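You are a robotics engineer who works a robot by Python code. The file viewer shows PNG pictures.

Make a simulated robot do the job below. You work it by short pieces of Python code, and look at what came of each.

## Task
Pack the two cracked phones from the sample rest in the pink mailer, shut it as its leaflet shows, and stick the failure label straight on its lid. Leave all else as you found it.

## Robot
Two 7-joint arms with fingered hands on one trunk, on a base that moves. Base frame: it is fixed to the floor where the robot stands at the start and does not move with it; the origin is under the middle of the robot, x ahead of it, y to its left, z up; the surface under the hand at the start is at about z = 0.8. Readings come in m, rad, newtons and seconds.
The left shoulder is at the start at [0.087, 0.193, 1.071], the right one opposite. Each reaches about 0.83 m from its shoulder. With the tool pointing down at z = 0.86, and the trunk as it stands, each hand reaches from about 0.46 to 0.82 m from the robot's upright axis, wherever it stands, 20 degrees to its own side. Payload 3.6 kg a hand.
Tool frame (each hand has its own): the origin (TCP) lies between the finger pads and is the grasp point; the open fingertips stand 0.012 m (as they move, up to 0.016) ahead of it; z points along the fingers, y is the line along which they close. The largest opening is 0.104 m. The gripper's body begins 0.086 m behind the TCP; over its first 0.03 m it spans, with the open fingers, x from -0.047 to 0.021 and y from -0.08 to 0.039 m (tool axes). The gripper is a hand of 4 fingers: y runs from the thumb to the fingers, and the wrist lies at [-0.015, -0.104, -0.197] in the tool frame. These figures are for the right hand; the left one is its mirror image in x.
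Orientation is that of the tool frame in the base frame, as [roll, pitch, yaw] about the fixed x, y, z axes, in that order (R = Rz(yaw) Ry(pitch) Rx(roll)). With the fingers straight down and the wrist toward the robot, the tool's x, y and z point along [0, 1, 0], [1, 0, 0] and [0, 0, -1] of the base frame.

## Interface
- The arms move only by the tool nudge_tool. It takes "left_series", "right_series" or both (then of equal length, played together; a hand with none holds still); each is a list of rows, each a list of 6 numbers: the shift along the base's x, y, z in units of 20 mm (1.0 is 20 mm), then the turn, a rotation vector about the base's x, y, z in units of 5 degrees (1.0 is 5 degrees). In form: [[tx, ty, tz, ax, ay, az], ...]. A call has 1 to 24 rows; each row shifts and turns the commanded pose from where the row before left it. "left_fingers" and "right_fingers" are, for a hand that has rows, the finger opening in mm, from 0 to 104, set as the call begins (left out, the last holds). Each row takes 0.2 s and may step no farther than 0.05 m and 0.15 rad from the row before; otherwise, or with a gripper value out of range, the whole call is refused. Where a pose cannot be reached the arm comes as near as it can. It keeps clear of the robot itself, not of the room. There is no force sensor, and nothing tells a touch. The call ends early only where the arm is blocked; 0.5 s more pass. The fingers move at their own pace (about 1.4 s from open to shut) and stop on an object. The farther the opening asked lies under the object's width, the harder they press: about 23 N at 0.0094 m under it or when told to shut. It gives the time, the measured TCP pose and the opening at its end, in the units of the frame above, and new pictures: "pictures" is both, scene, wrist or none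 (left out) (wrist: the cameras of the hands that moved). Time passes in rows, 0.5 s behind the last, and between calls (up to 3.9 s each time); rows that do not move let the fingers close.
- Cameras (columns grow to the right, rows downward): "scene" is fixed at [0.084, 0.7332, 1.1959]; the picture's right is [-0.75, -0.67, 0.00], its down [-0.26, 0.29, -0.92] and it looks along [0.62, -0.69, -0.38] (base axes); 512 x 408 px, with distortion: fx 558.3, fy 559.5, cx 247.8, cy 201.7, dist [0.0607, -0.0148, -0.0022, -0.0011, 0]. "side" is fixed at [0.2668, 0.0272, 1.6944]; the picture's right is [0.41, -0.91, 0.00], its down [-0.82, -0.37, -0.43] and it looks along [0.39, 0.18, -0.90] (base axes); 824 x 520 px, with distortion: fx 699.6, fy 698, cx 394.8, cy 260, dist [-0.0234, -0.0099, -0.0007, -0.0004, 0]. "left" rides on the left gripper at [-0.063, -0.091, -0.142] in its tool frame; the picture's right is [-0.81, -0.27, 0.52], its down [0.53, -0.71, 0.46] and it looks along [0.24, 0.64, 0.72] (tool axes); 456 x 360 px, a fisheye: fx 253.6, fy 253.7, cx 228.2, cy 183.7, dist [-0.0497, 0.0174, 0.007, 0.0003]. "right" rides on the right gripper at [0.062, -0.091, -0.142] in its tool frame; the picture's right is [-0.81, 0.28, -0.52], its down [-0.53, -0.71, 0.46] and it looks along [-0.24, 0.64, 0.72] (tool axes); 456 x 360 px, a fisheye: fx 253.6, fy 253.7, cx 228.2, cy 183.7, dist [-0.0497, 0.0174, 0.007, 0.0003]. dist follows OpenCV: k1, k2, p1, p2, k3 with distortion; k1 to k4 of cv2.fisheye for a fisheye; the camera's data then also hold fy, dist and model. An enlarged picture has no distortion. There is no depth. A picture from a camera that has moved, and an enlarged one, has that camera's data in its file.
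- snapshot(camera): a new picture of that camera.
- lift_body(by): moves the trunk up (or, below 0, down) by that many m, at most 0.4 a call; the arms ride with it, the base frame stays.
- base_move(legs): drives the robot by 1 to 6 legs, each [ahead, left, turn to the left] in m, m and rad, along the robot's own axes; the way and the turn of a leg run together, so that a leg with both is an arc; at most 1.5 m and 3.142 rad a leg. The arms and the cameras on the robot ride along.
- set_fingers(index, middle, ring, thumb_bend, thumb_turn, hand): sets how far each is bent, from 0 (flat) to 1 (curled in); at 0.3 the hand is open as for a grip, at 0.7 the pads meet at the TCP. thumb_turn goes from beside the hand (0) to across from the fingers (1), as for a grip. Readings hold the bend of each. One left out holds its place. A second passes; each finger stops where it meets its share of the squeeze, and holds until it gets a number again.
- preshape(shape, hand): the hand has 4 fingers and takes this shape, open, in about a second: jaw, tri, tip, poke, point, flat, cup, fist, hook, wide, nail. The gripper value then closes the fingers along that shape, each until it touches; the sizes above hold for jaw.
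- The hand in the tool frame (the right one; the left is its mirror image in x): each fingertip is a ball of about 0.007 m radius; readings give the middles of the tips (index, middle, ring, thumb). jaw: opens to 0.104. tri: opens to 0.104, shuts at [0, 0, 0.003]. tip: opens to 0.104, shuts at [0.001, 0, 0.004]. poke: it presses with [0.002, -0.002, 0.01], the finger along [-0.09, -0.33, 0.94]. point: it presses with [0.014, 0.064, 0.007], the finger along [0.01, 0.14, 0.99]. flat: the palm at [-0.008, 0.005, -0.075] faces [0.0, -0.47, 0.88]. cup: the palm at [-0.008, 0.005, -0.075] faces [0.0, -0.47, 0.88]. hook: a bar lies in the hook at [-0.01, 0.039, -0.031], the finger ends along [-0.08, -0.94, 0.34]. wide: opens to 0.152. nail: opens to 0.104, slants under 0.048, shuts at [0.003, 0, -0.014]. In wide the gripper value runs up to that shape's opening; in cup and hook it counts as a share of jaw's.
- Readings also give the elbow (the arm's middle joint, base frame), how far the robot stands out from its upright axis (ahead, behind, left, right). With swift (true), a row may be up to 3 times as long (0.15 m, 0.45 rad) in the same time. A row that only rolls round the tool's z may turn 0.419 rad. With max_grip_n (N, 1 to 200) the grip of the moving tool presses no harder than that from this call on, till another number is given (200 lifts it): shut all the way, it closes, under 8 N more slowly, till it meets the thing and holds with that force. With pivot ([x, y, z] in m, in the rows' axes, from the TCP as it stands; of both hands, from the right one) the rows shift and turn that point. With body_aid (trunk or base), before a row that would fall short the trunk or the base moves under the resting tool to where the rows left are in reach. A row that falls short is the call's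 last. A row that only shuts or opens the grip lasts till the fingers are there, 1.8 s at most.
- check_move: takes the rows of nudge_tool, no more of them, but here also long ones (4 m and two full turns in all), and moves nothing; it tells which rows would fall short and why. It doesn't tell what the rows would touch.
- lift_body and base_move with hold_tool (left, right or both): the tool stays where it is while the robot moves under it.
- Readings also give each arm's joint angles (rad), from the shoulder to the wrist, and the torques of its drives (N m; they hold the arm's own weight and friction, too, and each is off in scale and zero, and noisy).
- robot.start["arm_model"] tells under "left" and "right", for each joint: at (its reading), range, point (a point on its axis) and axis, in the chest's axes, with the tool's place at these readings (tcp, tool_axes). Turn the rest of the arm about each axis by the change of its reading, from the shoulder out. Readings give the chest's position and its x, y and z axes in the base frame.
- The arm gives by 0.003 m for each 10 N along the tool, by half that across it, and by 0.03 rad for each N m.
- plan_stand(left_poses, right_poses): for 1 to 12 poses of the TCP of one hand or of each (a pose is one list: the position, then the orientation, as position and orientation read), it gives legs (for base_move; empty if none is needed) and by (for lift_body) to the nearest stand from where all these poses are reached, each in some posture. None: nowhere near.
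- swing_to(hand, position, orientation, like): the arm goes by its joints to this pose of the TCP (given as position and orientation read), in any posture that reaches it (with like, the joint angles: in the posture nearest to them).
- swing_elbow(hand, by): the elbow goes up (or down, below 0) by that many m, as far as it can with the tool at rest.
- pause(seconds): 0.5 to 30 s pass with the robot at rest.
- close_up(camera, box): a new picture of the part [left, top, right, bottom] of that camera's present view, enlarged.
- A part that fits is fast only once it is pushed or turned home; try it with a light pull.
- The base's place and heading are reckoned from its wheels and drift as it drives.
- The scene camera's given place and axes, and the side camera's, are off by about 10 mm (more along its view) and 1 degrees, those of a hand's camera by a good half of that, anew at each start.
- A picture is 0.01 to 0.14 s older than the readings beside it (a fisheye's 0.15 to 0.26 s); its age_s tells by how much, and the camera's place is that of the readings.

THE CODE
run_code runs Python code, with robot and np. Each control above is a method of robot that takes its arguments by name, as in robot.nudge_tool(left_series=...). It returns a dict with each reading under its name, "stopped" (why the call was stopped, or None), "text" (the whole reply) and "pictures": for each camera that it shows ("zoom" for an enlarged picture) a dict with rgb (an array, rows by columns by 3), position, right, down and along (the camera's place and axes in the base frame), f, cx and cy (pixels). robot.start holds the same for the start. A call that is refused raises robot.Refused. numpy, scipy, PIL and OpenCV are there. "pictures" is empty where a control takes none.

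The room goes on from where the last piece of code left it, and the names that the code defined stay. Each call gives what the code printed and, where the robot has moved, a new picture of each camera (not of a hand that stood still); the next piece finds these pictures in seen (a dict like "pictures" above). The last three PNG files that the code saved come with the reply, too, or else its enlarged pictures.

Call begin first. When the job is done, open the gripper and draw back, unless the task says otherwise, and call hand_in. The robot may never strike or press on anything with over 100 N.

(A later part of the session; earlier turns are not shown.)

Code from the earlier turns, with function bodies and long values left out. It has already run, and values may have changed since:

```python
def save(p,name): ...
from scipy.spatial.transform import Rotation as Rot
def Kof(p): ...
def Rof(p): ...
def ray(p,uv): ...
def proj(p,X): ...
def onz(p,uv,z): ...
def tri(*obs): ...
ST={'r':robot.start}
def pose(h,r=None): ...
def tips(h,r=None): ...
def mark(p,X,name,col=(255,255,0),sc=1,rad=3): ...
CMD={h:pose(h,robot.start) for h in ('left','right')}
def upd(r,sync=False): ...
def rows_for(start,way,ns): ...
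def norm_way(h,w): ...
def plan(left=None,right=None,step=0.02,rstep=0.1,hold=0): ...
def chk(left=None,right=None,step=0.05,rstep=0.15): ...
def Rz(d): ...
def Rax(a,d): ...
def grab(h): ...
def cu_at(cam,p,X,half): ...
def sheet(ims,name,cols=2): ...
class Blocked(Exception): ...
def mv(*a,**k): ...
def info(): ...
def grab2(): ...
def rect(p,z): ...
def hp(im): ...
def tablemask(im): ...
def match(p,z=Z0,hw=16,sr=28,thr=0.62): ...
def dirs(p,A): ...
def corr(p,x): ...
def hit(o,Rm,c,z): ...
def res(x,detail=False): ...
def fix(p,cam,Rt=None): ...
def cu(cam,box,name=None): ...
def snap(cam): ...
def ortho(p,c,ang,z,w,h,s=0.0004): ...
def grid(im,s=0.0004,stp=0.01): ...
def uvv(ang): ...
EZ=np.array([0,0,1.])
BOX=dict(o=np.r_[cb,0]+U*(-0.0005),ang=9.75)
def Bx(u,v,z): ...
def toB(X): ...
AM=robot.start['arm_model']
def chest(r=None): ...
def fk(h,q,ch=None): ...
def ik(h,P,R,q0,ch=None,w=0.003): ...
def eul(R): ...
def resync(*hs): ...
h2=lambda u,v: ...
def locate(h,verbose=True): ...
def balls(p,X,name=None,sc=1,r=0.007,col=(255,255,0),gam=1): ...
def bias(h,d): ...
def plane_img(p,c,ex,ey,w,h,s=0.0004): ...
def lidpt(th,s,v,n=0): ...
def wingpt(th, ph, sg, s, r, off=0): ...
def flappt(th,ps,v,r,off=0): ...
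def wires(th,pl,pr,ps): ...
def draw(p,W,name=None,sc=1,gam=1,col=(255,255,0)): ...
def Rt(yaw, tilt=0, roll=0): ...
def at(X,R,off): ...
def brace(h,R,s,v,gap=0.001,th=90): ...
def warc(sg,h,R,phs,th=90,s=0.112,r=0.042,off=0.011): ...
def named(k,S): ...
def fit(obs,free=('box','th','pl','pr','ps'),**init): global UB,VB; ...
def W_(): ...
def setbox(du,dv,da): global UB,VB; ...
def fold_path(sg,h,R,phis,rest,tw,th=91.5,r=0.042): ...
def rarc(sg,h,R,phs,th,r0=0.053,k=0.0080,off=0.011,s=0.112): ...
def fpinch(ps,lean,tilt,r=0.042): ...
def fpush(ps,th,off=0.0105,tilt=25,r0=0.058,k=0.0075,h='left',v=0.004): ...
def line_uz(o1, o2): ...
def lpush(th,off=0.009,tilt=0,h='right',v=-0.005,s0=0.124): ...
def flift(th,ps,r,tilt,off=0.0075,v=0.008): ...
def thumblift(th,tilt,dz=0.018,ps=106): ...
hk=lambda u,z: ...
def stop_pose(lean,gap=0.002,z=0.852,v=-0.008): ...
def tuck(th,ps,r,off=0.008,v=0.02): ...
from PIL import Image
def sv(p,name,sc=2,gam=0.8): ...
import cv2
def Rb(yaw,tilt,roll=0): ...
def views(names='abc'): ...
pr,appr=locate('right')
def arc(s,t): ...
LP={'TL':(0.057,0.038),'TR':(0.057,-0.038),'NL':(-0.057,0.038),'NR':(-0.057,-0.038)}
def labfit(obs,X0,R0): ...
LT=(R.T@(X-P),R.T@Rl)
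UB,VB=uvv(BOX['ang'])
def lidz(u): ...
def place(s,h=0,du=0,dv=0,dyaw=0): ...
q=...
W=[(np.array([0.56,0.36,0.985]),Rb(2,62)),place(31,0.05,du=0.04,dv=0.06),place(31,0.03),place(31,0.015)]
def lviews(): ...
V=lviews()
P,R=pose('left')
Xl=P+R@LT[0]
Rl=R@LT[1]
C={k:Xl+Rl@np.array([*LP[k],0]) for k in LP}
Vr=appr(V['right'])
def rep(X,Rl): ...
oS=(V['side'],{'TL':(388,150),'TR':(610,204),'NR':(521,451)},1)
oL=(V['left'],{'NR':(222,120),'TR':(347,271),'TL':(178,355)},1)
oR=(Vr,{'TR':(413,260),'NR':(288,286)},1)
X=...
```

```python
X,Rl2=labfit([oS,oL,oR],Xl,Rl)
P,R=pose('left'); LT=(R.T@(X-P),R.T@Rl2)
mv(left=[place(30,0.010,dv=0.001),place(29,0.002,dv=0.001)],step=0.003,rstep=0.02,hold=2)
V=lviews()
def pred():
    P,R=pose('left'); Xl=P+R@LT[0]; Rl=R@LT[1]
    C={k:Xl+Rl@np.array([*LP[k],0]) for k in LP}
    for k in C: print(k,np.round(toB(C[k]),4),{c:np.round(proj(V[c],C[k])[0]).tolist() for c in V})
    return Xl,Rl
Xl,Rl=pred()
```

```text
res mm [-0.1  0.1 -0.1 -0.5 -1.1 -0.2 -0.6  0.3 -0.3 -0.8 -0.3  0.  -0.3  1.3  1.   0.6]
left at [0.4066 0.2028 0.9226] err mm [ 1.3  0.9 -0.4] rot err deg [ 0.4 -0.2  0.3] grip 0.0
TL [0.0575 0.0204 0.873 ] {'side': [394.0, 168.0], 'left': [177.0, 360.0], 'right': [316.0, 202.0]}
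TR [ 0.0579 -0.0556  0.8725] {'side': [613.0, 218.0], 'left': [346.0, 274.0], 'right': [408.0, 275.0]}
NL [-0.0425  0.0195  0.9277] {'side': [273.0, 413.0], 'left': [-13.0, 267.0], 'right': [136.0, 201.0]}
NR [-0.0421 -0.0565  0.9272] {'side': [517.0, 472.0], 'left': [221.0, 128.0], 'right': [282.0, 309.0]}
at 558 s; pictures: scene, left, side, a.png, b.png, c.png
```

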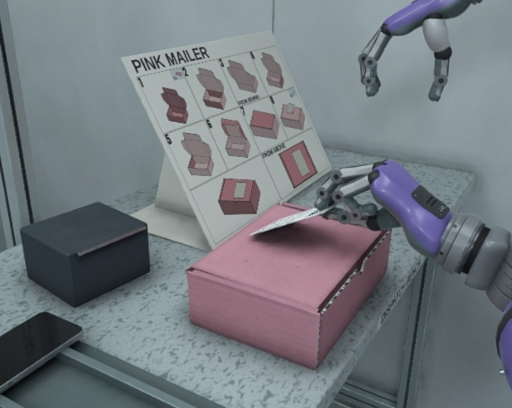

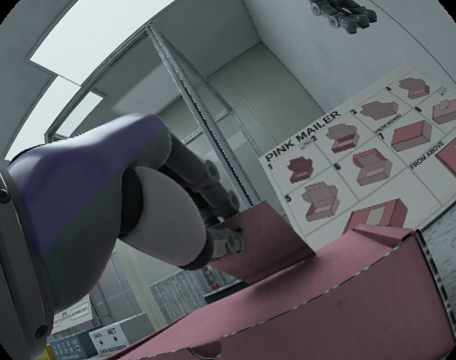

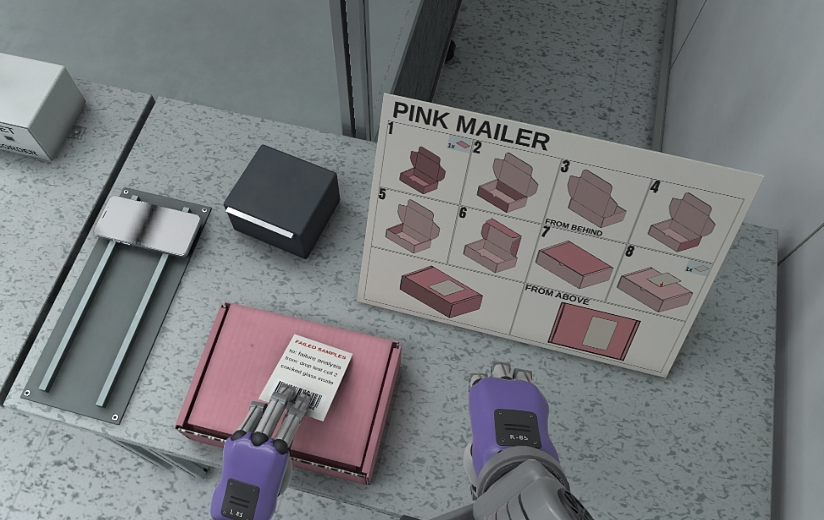

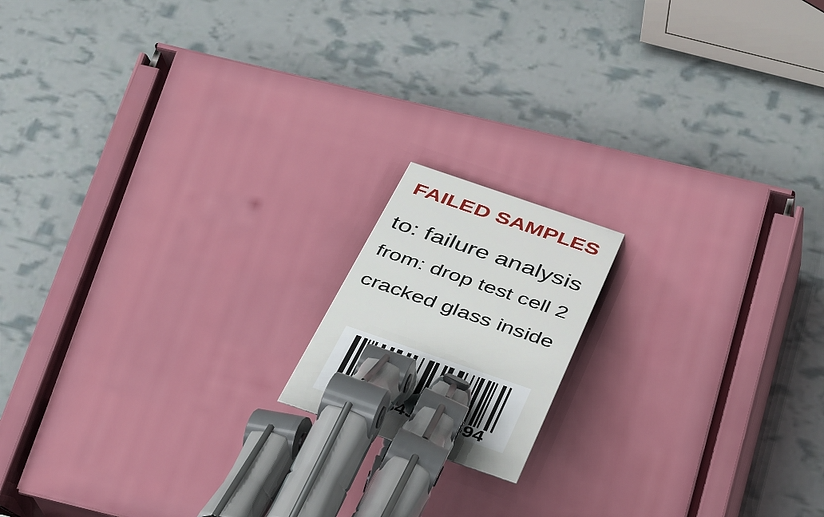

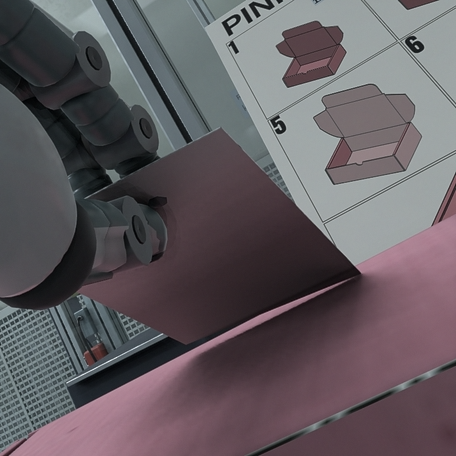

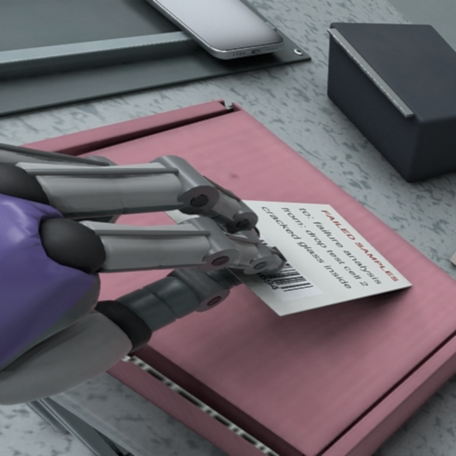

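```python
Vr=appr(V['right'])
oS=(V['side'],{'TL':(411,162),'TR':(625,234),'NR':(517,483),'NL':(278,401)},1)
oL=(V['left'],{'NR':(219,128),'TR':(361,274),'TL':(187,346)},1)
oR=(Vr,{'TR':(411,285),'NR':(280,316),'TL':(331,204)},1)
for obs in ([oL],[oS,oR],[oS,oL,oR]):
    X,Rl2=labfit(obs,Xl,Rl); rep(X,Rl2)
P,R=pose('left'); print(R.T@(X-P),'\n',R.T@Rl2); print(ST['r']['left_fingertips'],ST['r']['left_bend'])
```

```text
res mm [ 0. -0. -0. -0. -0.  0.]
centre [ 0.0083 -0.0207  0.9013] yaw,slope,roll [-2.44 29.81  4.36]
  TL [0.0608 0.015  0.8755]
  TR [ 0.0547 -0.0606  0.8705]
  NL [-0.0381  0.0192  0.9321]
  NR [-0.0442 -0.0563  0.9271]
res mm [ 0.5 -0.9  0.4 -0.1  0.   0.3  0.2 -0.6  0.7  0.3 -0.2  0.1 -1.5  0.2]
centre [ 0.0075 -0.0216  0.9019] yaw,slope,roll [-2.22 29.09  5.25]
  TL [0.0604 0.0142 0.8772]
  TR [ 0.0541 -0.0613  0.8712]
  NL [-0.0391  0.0181  0.9327]
  NR [-0.0454 -0.0574  0.9266]
res mm [ 0.3 -0.7  0.2 -0.2 -0.3 -0.1 -0.1 -0.7  0.8  0.4  0.3 -0.3 -0.  -0.8  0.5  0.3 -0.3 -0.3 -1.8  0.8]
centre [ 0.0077 -0.0212  0.9012] yaw,slope,roll [-2.3  29.21  4.82]
  TL [0.0605 0.0146 0.8761]
  TR [ 0.0544 -0.061   0.8706]
  NL [-0.0389  0.0186  0.9318]
  NR [-0.0451 -0.057   0.9262]
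[ 0.0001 -0.004   0.0434] 
 [[-0.0089  0.9964 -0.0844]
 [-0.0874  0.0833  0.9927]
 [ 0.9961  0.0163  0.0864]]
[[-0.0076, 0.0058, 0.0029], [0.0092, 0.0068, 0.0035], [0.0245, -0.0058, -0.0639], [0.0003, -0.0055, 0.0029]] [0.71, 0.7, 1.0, 0.7, 1.0]
at 558 s; pictures: none, as the robot has not moved
```

```python
def lay(s,tilt,yaw=0.5,du=0,dv=0,dz=0,lyaw=0):
    E=Bx(0.0565+du,-0.019+dv,0.8706+dz); ub=Rz(lyaw)@UB
    G=E+0.0975*(-np.cos(np.radians(s))*ub+np.sin(np.radians(s))*EZ)
    R=Rt(yaw+lyaw,tilt); return (G-R@np.array([0.0005,-0.0005,0.003])-0.001*EZ-0.001*UB,R)
print(toB(pose('left')[0]),toB(lay(29,65)[0]), np.degrees(Rot.from_matrix(Rt(0,65).T@pose('left')[1]).as_rotvec()))
mv(left=[lay(29.5,64),lay(26,62),lay(21,59)],step=0.002,rstep=0.015,hold=2)
print(ST['r']['left_fingertips'],ST['r']['left_bend'])
V=lviews()
```

```text
[-0.0302 -0.0202  0.9226] [-0.0323 -0.0195  0.9186] [-0.8131 -1.5747  0.9728]
left at [0.4005 0.2035 0.9063] err mm [ 1.5  1.4 -0.2] rot err deg [ 0.3 -0.3  0.3] grip 0.0
[[-0.0076, 0.0058, 0.0029], [0.0096, 0.0066, 0.0042], [0.0245, -0.0058, -0.0639], [-0.0003, -0.0077, 0.0027]] [0.71, 0.7, 1.0, 0.71, 1.0]
at 561 s; pictures: scene, left, side, a.png, b.png, c.png
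```

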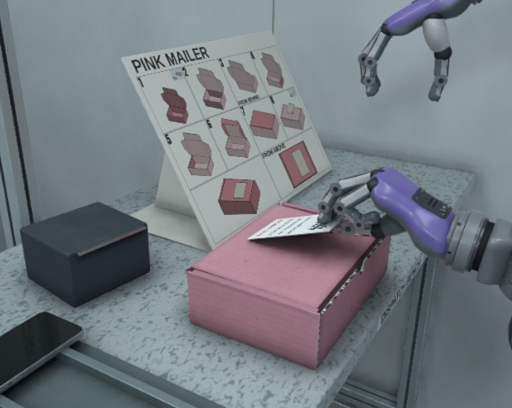

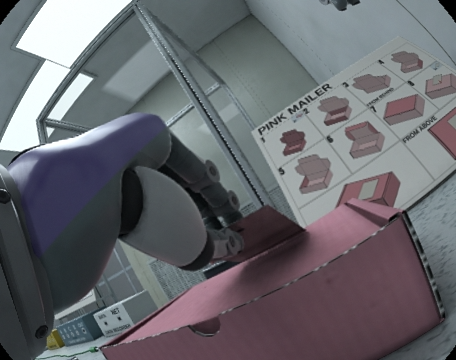

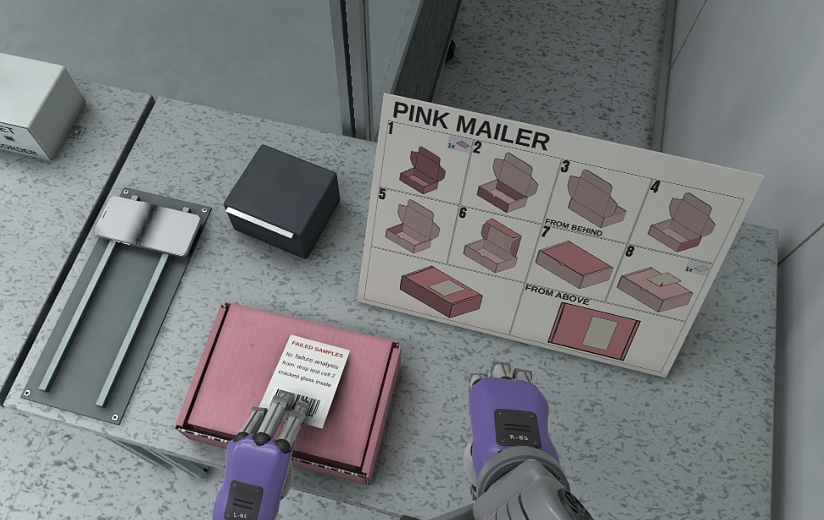

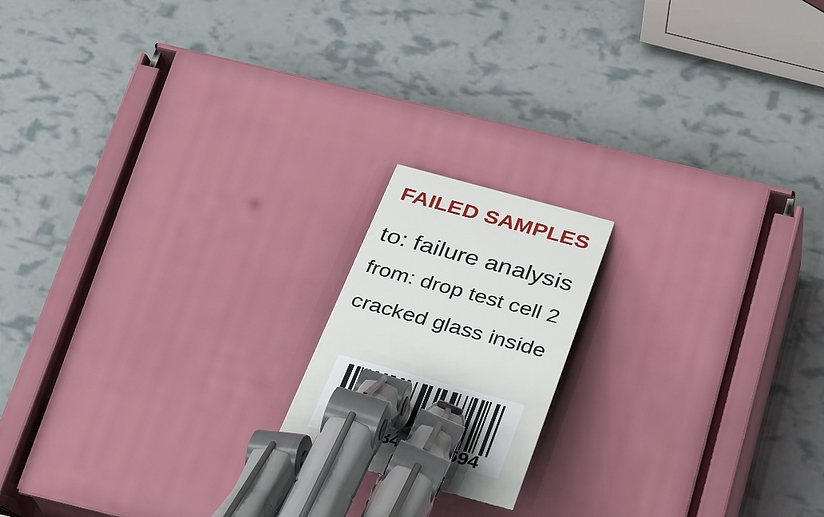

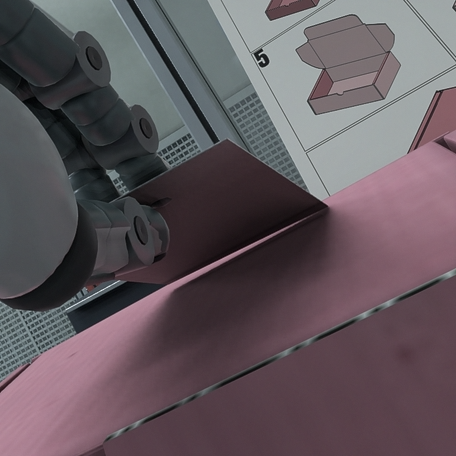

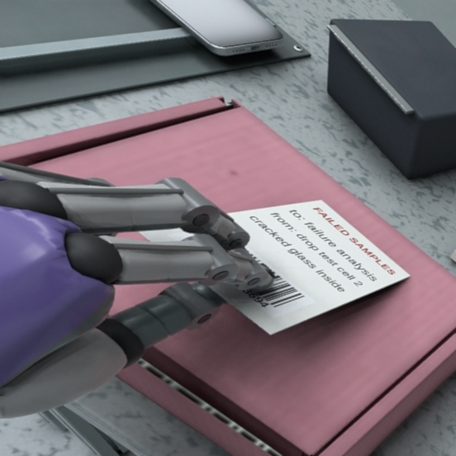

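```python
Vr=appr(V['right'])
oS=(V['side'],{'TL':(398,164),'TR':(615,222),'NR':(513,509)},1)
oL=(V['left'],{'NR':(226,139),'TR':(329,208),'TL':(164,285)},1)
oR=(Vr,{'TR':(411,276),'NR':(271,335),'TL':(321,200),'NL':(139,232)},1)
for obs in ([oS,oR],[oS,oL,oR]):
    X,Rl2=labfit(obs,Xl,Rl); rep(X,Rl2)
sc=cu('scene',[300,170,420,266],'a.png')
print([toB(t) for t in tips('left')])
for nm,uv in {'IP':(204,319),'MP':(122,342)}.items(): 
    o,d=ray(Vr,uv); t=(-0.019-(0.009 if nm=='IP' else 0)-toB(o)[1])/(d@VB); print(nm,toB(o+t*d))
```

```text
res mm [ 0.2 -1.2  0.1 -1.3  0.5 -0.6 -0.8  0.3  0.8  1.   0.7  1.2 -1.9 -0.6]
centre [ 0.0064 -0.0177  0.888 ] yaw,slope,roll [-0.19 19.11  2.5 ]
  TL [0.0609 0.0201 0.8709]
  TR [ 0.0596 -0.0558  0.8678]
  NL [-0.0468  0.0205  0.9083]
  NR [-0.0481 -0.0555  0.9051]
res mm [-0.  -0.8  0.1 -1.2  0.9 -0.6  1.8  0.6 -0.1 -0.5  2.4 -0.2 -0.8 -0.1  1.   0.5  0.1  0.8 -2.8 -1.4]
centre [ 0.0058 -0.0181  0.8896] yaw,slope,roll [ 0.04 19.49  2.45]
  TL [0.06   0.0199 0.8721]
  TR [ 0.059  -0.056   0.8691]
  NL [-0.0474  0.0198  0.9102]
  NR [-0.0485 -0.0561  0.9071]
[array([-0.0305, -0.0259,  0.9098]), array([-0.0293, -0.0087,  0.9099]), array([-0.0944,  0.0052,  0.9339]), array([-0.0377, -0.0187,  0.8983])]
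IP [-0.059  -0.028   0.8996]
MP [-0.0875 -0.019   0.8991]
at 561 s; pictures: a.png
```

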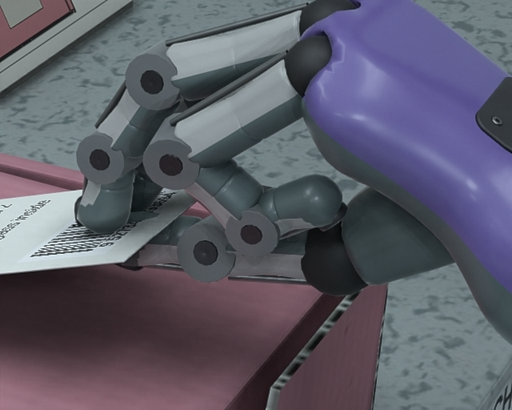

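```python
mv(left=[lay(16,57,du=-0.0015,dv=-0.0005),lay(11.5,54.5,du=-0.0025,dv=-0.001)],step=0.002,rstep=0.015,hold=2)
print([toB(t) for t in tips('left')],ST['r']['left_bend'])
def sideo(name='o.png',z=0.8700):
    p=cu('side',[160,290,420,490],'tmp.png')
    im=ortho(p,BOX['o'],BOX['ang'],z,900,660,0.0003).copy()
    for v in (0.019,-0.057): cv2.line(im,(int(450-v/0.0003),0),(int(450-v/0.0003),659),(0,255,0),1)
    for u in (-0.0575,0.0565): cv2.line(im,(0,int(330-u/0.0003)),(899,int(330-u/0.0003)),(0,255,0),1)
    Image.fromarray(im).save(name); return p
V={}
V['side']=sideo()
V['left']=cu('left',[180,150,340,310],'b.png')
V['scene']=cu('scene',[235,185,405,320],'c.png')
```

```text
left at [0.3934 0.1999 0.8908] err mm [ 1.   0.1 -0.4] rot err deg [ 0.1 -0.7  0.2] grip 0.0001
[array([-0.0385, -0.0296,  0.8929]), array([-0.0366, -0.0109,  0.8938]), array([-0.0998,  0.0031,  0.9225]), array([-0.0458, -0.0209,  0.8817])] [0.7, 0.7, 1.0, 0.7, 1.0]
at 563 s; pictures: scene, left, side, o.png, b.png, c.png
```

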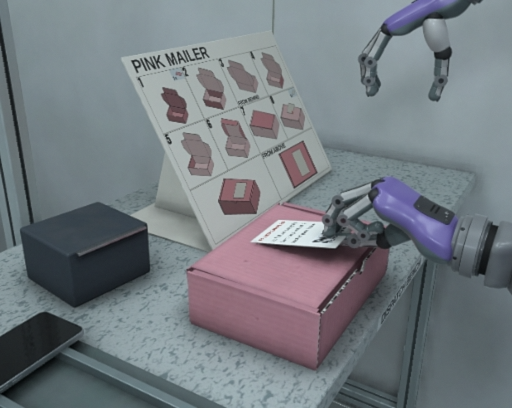

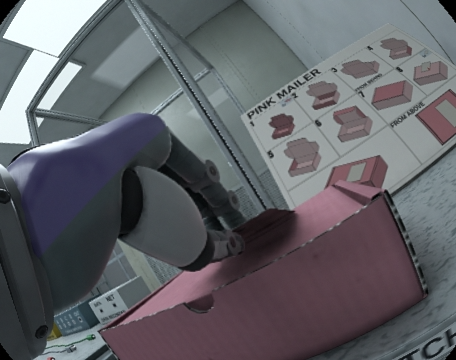

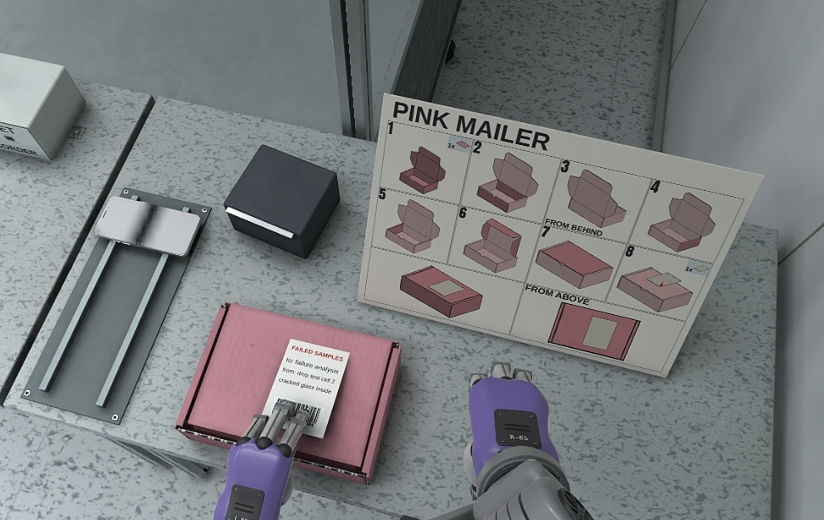

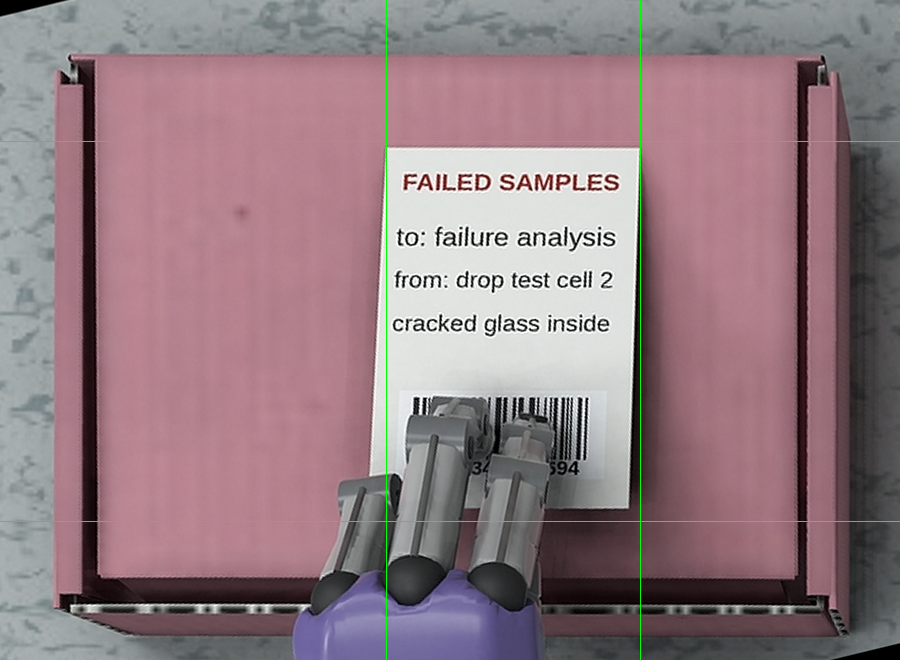

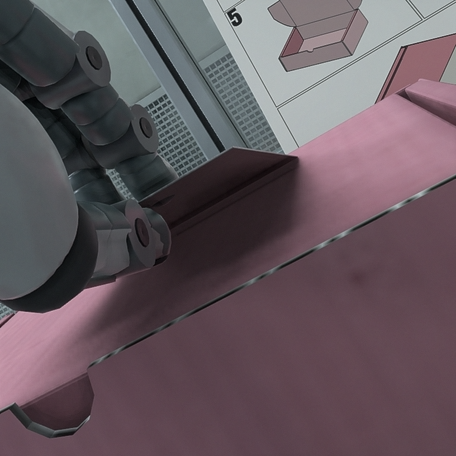

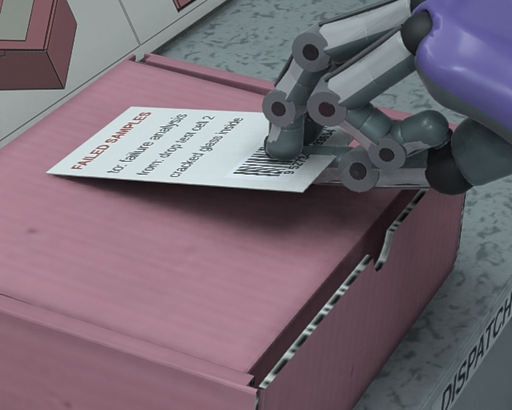

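```python
upd(robot.preshape(shape='poke',hand='right'))
print(ST['r']['right_fingertips'],ST['r']['right_bend'])
PK=np.array([0.002,-0.002,0.01])
for yaw,tilt,lean in ((30,-10,0),(30,0,10),(30,0,20),(40,0,15),(20,-10,15),(30,-10,15),(40,10,10)):
    q=np.array(ST['r']['right_joint angles'])
    R=Rax(UB,lean)@Rt(yaw,tilt)
    w=at(Bx(0.047,-0.019,0.873),R,PK)
    q,e=ik('right',*w,q); print(yaw,tilt,lean,np.round(q,2),round(e,4),'elbow',np.round(fk('right',q)[2][3],3),'wrist',np.round(toB(fk('right',q)[2][5]),3),'cam',np.round(toB(w[0]+R@np.array([0.062,-0.091,-0.142])),3))
uv=proj(snap('scene'),pose('right')[0])[0]
a=cu('scene',[int(uv[0]-70),max(0,int(uv[1]-90)),int(uv[0]+70),max(0,int(uv[1]-90))+112],'a.png')
```

```text
[[0.0018, 0.0022, 0.0037], [-0.0095, -0.0045, -0.0426], [-0.0246, -0.0065, -0.0495], [0.0134, 0.0009, -0.0355]] [0.7, 0.9, 0.92, 1.0, 0.91]
30 -10 0 [ 1.87  0.41 -1.6   1.35 -1.92  1.02 -2.65] 0.0001 elbow [ 0.294 -0.082  1.134] wrist [-0.001 -0.066  1.095] cam [-0.036  0.002  1.038]
30 0 10 [ 1.78  0.6  -1.57  1.54 -2.05  0.71 -2.53] 0.0001 elbow [ 0.275 -0.141  1.115] wrist [-0.033 -0.12   1.066] cam [-0.06  -0.038  1.024]
30 0 20 [ 1.71  0.66 -1.53  1.53 -1.91  0.54 -2.63] 0.0001 elbow [ 0.264 -0.159  1.101] wrist [-0.033 -0.152  1.045] cam [-0.06  -0.064  1.018]
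40 0 15 [ 1.71  0.63 -1.49  1.47 -1.75  0.6  -2.97] 0.0002 elbow [ 0.268 -0.15   1.099] wrist [-0.021 -0.149  1.053] cam [-0.06  -0.069  1.017]
20 -10 15 [ 1.79  0.54 -1.53  1.42 -1.88  0.85 -2.5 ] 0.0001 elbow [ 0.282 -0.121  1.117] wrist [-0.008 -0.113  1.077] cam [-0.031 -0.028  1.042]
30 -10 15 [ 1.77  0.54 -1.5   1.38 -1.77  0.82 -2.77] 0.0001 elbow [ 0.281 -0.121  1.112] wrist [-0.001 -0.122  1.075] cam [-0.036 -0.041  1.038]
40 10 10 [ 1.73  0.69 -1.59  1.59 -2.04  0.43 -2.7 ] 0.0001 elbow [ 0.263 -0.166  1.106] wrist [-0.047 -0.151  1.039] cam [-0.079 -0.069  1.   ]
at 565 s; pictures: scene, right, side, a.png
```

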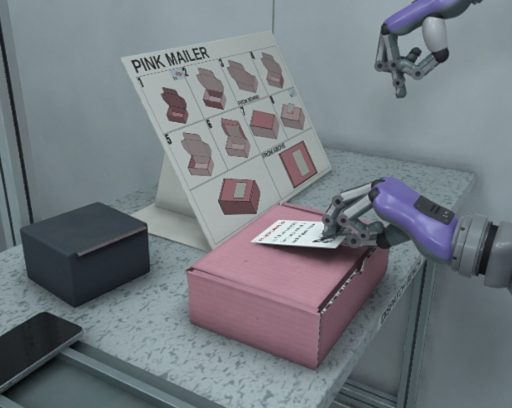

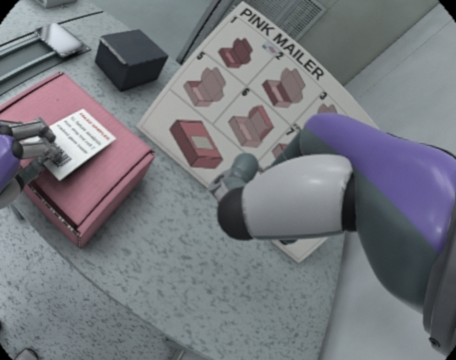

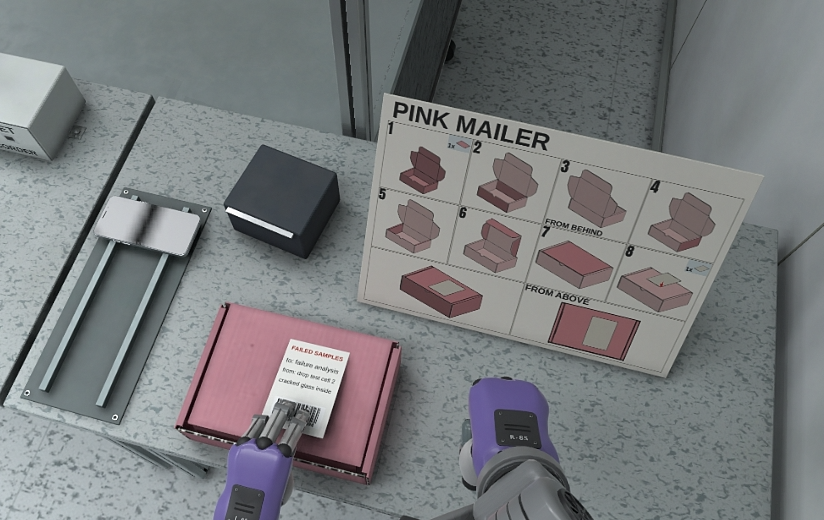

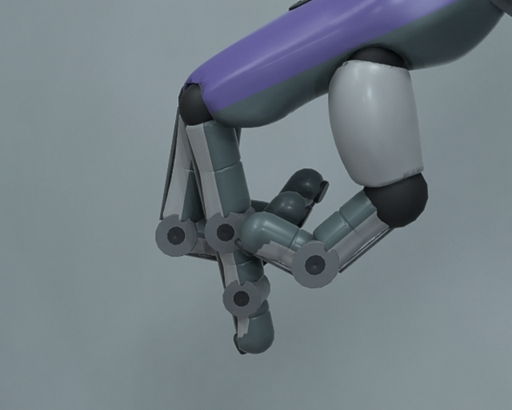

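```python
FI=np.array([0.0018,0.0022,0.0037]); RP=Rax(UB,10)@Rt(30,-5)
def poke(u,v,z,R=None): return at(Bx(u,v,z),RP if R is None else R,FI)
W=[poke(0.03,-0.12,0.99),poke(0.046,-0.04,0.93),poke(0.046,-0.019,0.90),poke(0.046,-0.019,0.890)]
print(chk(right=W))
mv(right=W,step=0.012,rstep=0.06,hold=2)
print([toB(t) for t in tips('right')],[toB(t) for t in tips('left')]); info()
V['scene']=cu('scene',[235,185,405,320],'c.png')
V['left']=cu('left',[200,150,320,250],'b.png')
V['right']=cu('right',[110,120,290,280],'a.png')
```

```text
every row is in reach
right fingertips at the last pose, as now bent (base frame): [[0.482, 0.217, 0.888], [0.489, 0.2, 0.931], [0.498, 0.185, 0.937], [0.478, 0.22, 0.929]]
right at [0.482  0.2151 0.892 ] err mm [ 0.8  0.4 -1.4] rot err deg [ 0.5 -0.1  0.1] grip 0.0
[array([ 0.0446, -0.0202,  0.889 ]), array([ 0.0502, -0.0382,  0.9367]), array([ 0.0568, -0.0542,  0.9424]), array([ 0.0437, -0.0242,  0.9335])] [array([-0.0369, -0.0296,  0.8938]), array([-0.0369, -0.0118,  0.8948]), array([-0.0998,  0.0032,  0.9226]), array([-0.0458, -0.0208,  0.8818])]
left_elbow [-0.0151, 0.3917, 0.8797]
right_elbow [0.2808, -0.1333, 1.1199]
stands out [0.656, 0.26, 0.292, 0.404]
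robot x, y, heading [-0.1121, 0.1427, 0.173]
chest position [-0.063, 0.1499, 1.1934]
left_joint angles [0.649, 0.187, -1.009, 1.866, -1.232, -1.086, 1.333]
right_joint angles [1.806, 0.576, -1.546, 1.503, -1.923, 0.803, -2.62]
at 571 s; pictures: scene, right, side, c.png, b.png, a.png
```

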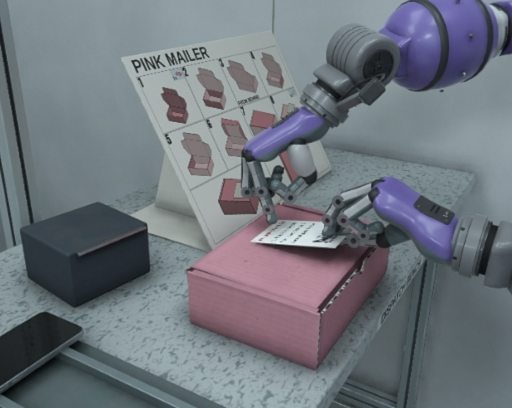

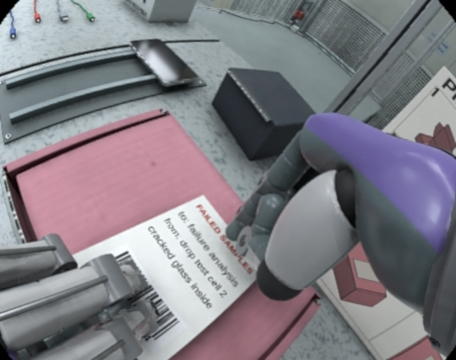

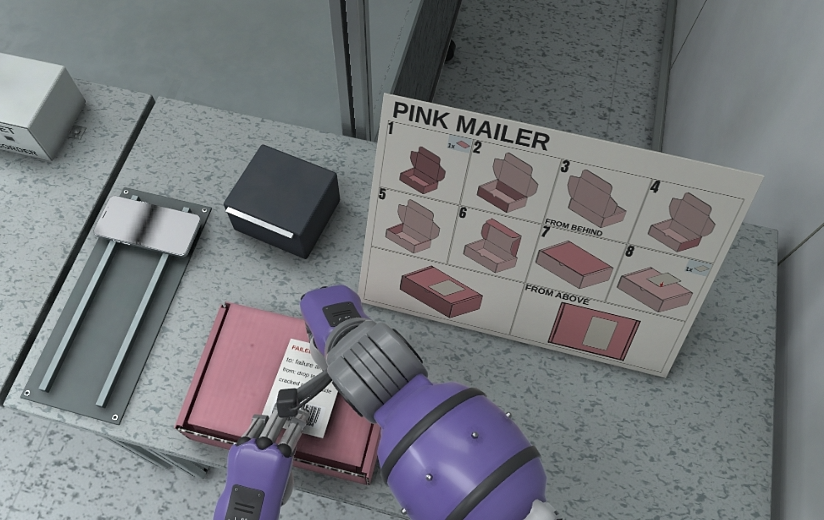

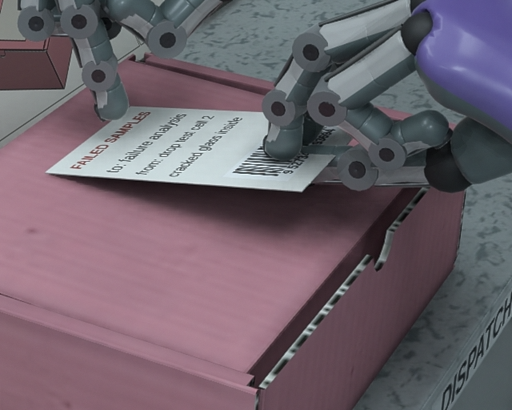

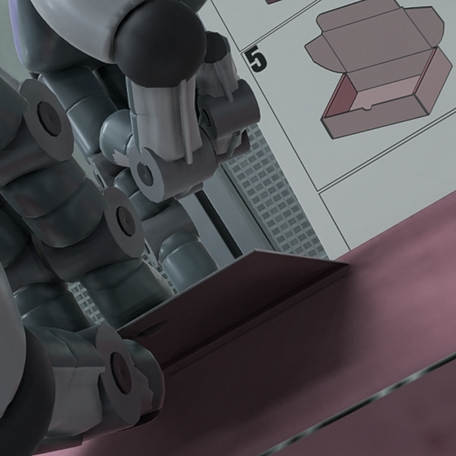

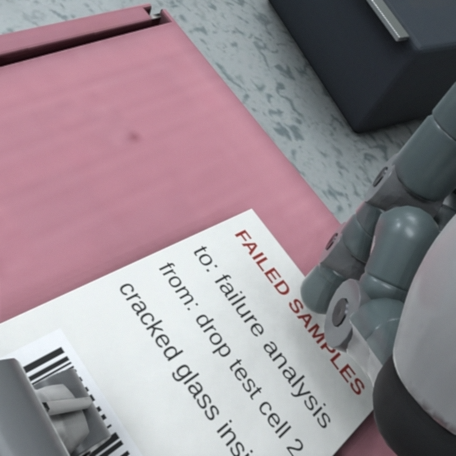

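```python
P,R=CMD['left']
mv(left=(P+0.0012*UB,R),hold=1)
mv(right=poke(0.047,-0.0185,0.8815),step=0.002,hold=2)
print([toB(t) for t in tips('right')][0],ST['r']['right_bend'],ST['r']['right_joint torques'])
V['scene']=cu('scene',[240,195,325,263],'c.png')
V['right']=cu('right',[170,190,270,280],'a.png')
```

```text
left at [0.3935 0.2008 0.8923] err mm [-0.1  0.7  1.1] rot err deg [ 0.1 -0.7  0.2] grip 0.0
right at [0.4841 0.2152 0.882 ] err mm [ 2.  -0.1 -2.9] rot err deg [ 0.6 -0.2  0.1] grip 0.0
[ 0.0467 -0.0205  0.879 ] [0.71, 0.93, 0.95, 1.0, 1.0] [17.45, 1.42, 8.04, 1.42, -0.24, -0.49, -0.11]
at 573 s; pictures: scene, right, side, c.png, a.png
```

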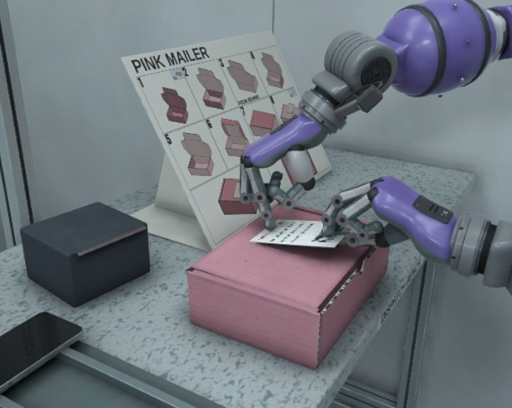

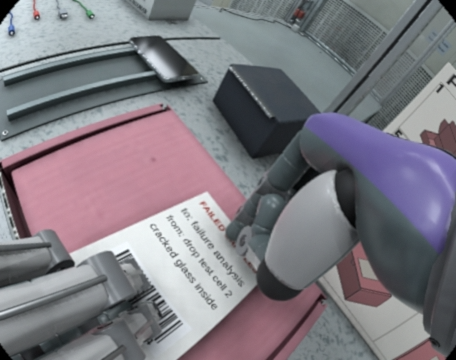

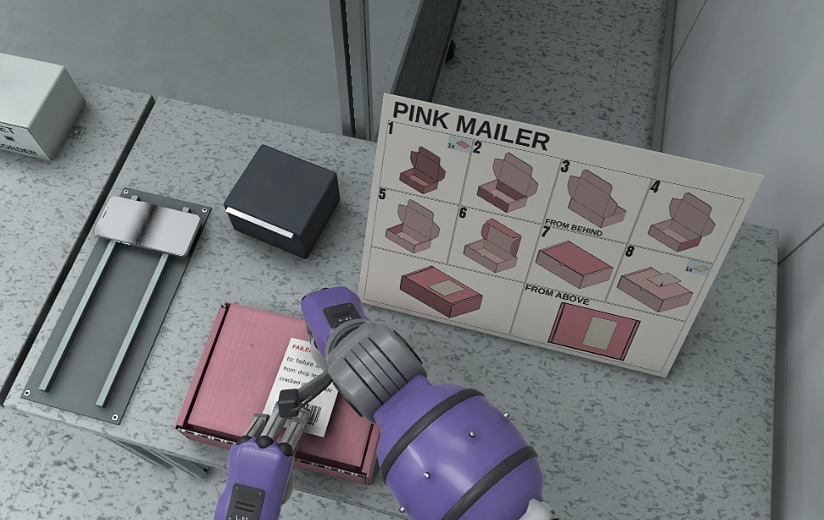

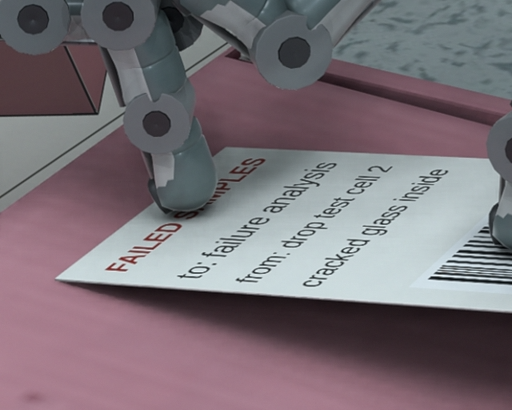

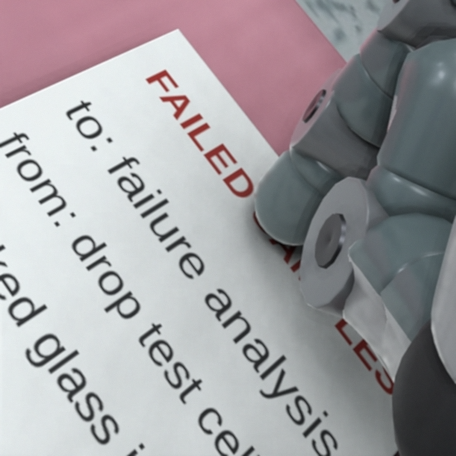

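```python
pr,appr=locate('right')
X,e=tri((V['scene'],(187,183)),((appr(V['right']) if appr else V['right']),(285,211))); print(toB(X),e)
P,R=CMD['right']
mv(right=(P-0.0015*EZ,R),hold=2)
print([toB(t) for t in tips('right')][0],ST['r']['right_bend'],ST['r']['right_joint torques'])
c2=cu('scene',[240,195,325,263],'c.png')
a2=cu('right',[170,190,270,280],'a.png')
```

```text
Traceback (most recent call last):
  File "code136", line 1, in <module>
    pr,appr=locate('right')
            ~~~~~~^^^^^^^^^
  File "code29", line 5, in locate
    p=snap(h); m=match(p,z=ZT,sr=14)
                 ~~~~~^^^^^^^^^^^^^^
  File "code13", line 44, in match
    out=np.array(out).reshape(-1,4)
        ~~~~~~~~^^^^^
ValueError: setting an array element with a sequence. The requested array has an inhomogeneous shape after 2 dimensions. The detected shape was (25, 4) + inhomogeneous part.
at 573 s; pictures: none, as the robot has not moved
```

```python
X,e=tri((V['scene'],(187,183)),(V['right'],(285,211))); print(toB(X),e)
P,R=CMD['right']
mv(right=(P-0.0015*EZ,R),hold=2)
print([toB(t) for t in tips('right')][0],ST['r']['right_bend'],ST['r']['right_joint torques'])
c2=cu('scene',[240,195,325,263],'c.png')
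a2=cu('right',[170,190,270,280],'a.png')
```

```text
[ 0.0453 -0.0199  0.8809] [0.0001, 0.0001]
right at [0.482  0.2167 0.8829] err mm [-0.1  1.4 -0.5] rot err deg [ 0.6 -0.2  0.1] grip 0.0
[ 0.0449 -0.0186  0.8799] [0.71, 0.93, 0.95, 1.0, 1.0] [17.2, 0.32, 7.92, 1.66, -0.17, -0.41, -0.1]
at 574 s; pictures: scene, side, c.png, a.png
```

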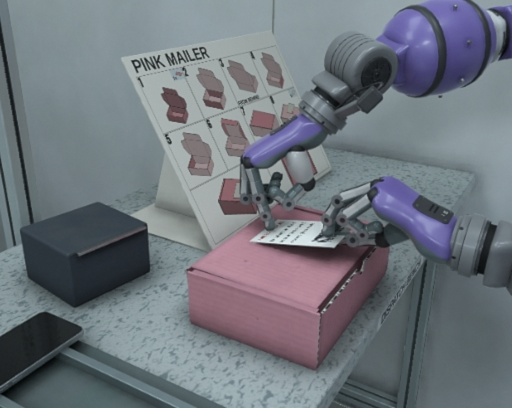

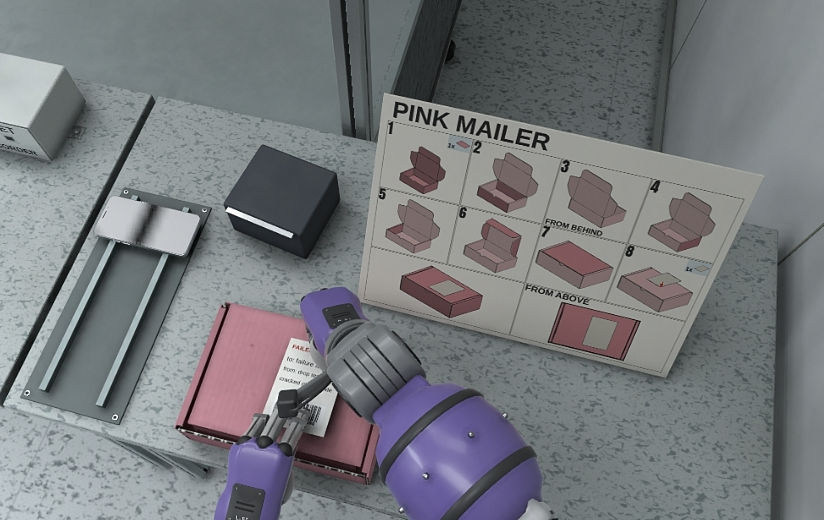

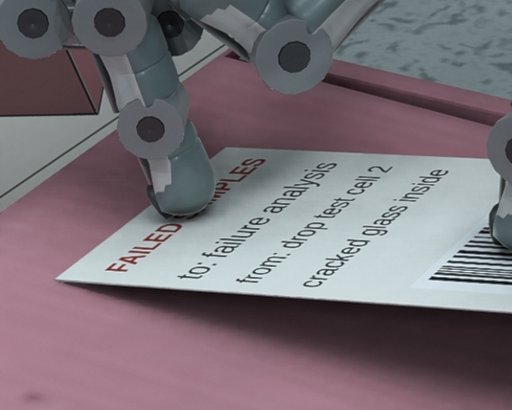

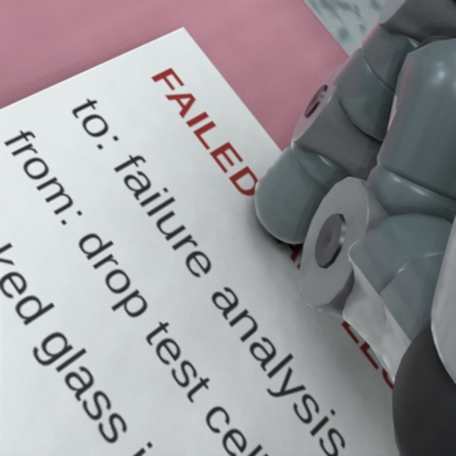

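```python
P,R=CMD['right']
mv(right=(P-0.0008*EZ,R),hold=1)
upd(robot.set_fingers(index=0.58,middle=0.58,hand='left'))
print([toB(t) for t in tips('left')],ST['r']['left_bend'])
c2=cu('scene',[235,185,405,320],'c.png')
a2=cu('left',[180,150,340,310],'a.png')
```

```text
right at [0.4822 0.2151 0.8819] err mm [ 0.1 -0.2 -0.7] rot err deg [ 0.7 -0.1  0.1] grip 0.0
[array([-0.0337, -0.0284,  0.8988]), array([-0.0324, -0.0122,  0.9004]), array([-0.0994,  0.004 ,  0.9241]), array([-0.0448, -0.0197,  0.8849])] [0.68, 0.65, 1.0, 0.7, 1.0]
at 576 s; pictures: scene, left, side, c.png, a.png
```

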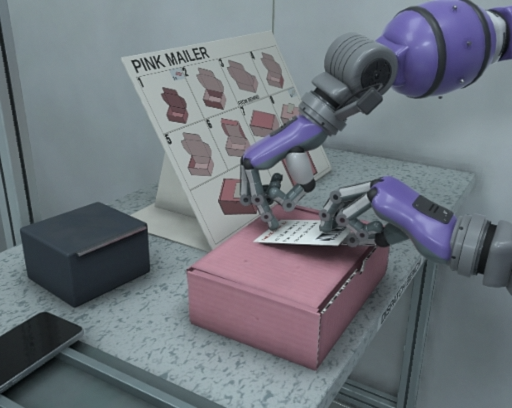

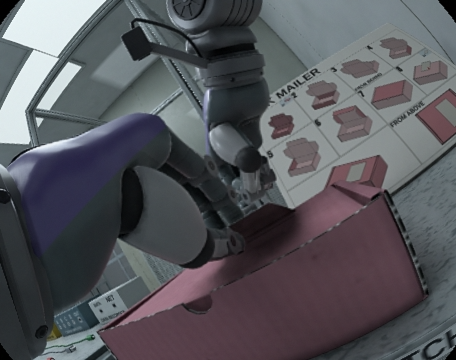

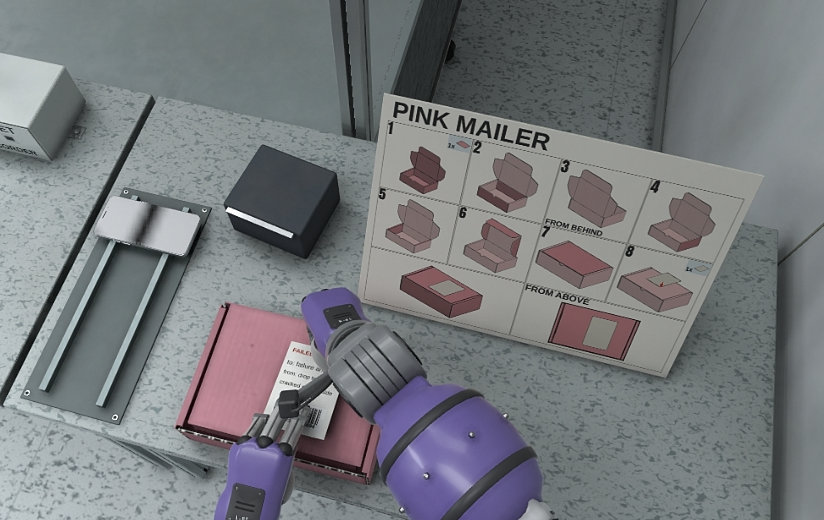

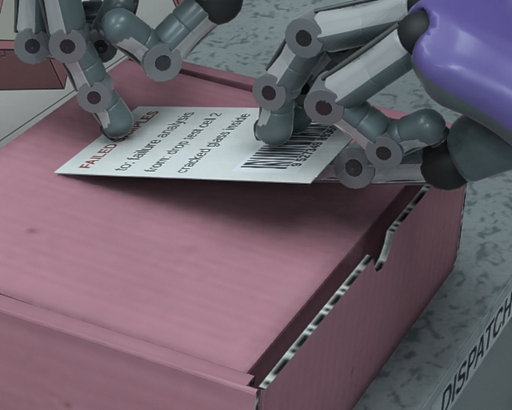

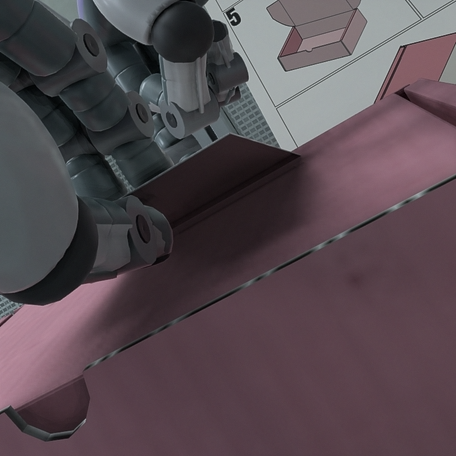

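```python
upd(robot.pause(seconds=1))
print([toB(t) for t in tips('left')],ST['r']['left_bend']); print(toB(tips('right')[0]),ST['r']['right_bend'])
V['side']=sideo()
V['scene']=cu('scene',[235,185,405,320],'c.png')
V['right']=cu('right',[50,150,290,360],'a.png')
```

```text
[array([-0.0319, -0.0283,  0.903 ]), array([-0.0306, -0.011 ,  0.9038]), array([-0.0994,  0.0039,  0.924 ]), array([-0.0448, -0.0198,  0.8848])] [0.64, 0.62, 1.0, 0.71, 1.0]
[ 0.0463 -0.0196  0.8792] [0.71, 0.93, 0.95, 1.0, 1.0]
at 577 s; pictures: scene, left, side, o.png, c.png, a.png
```

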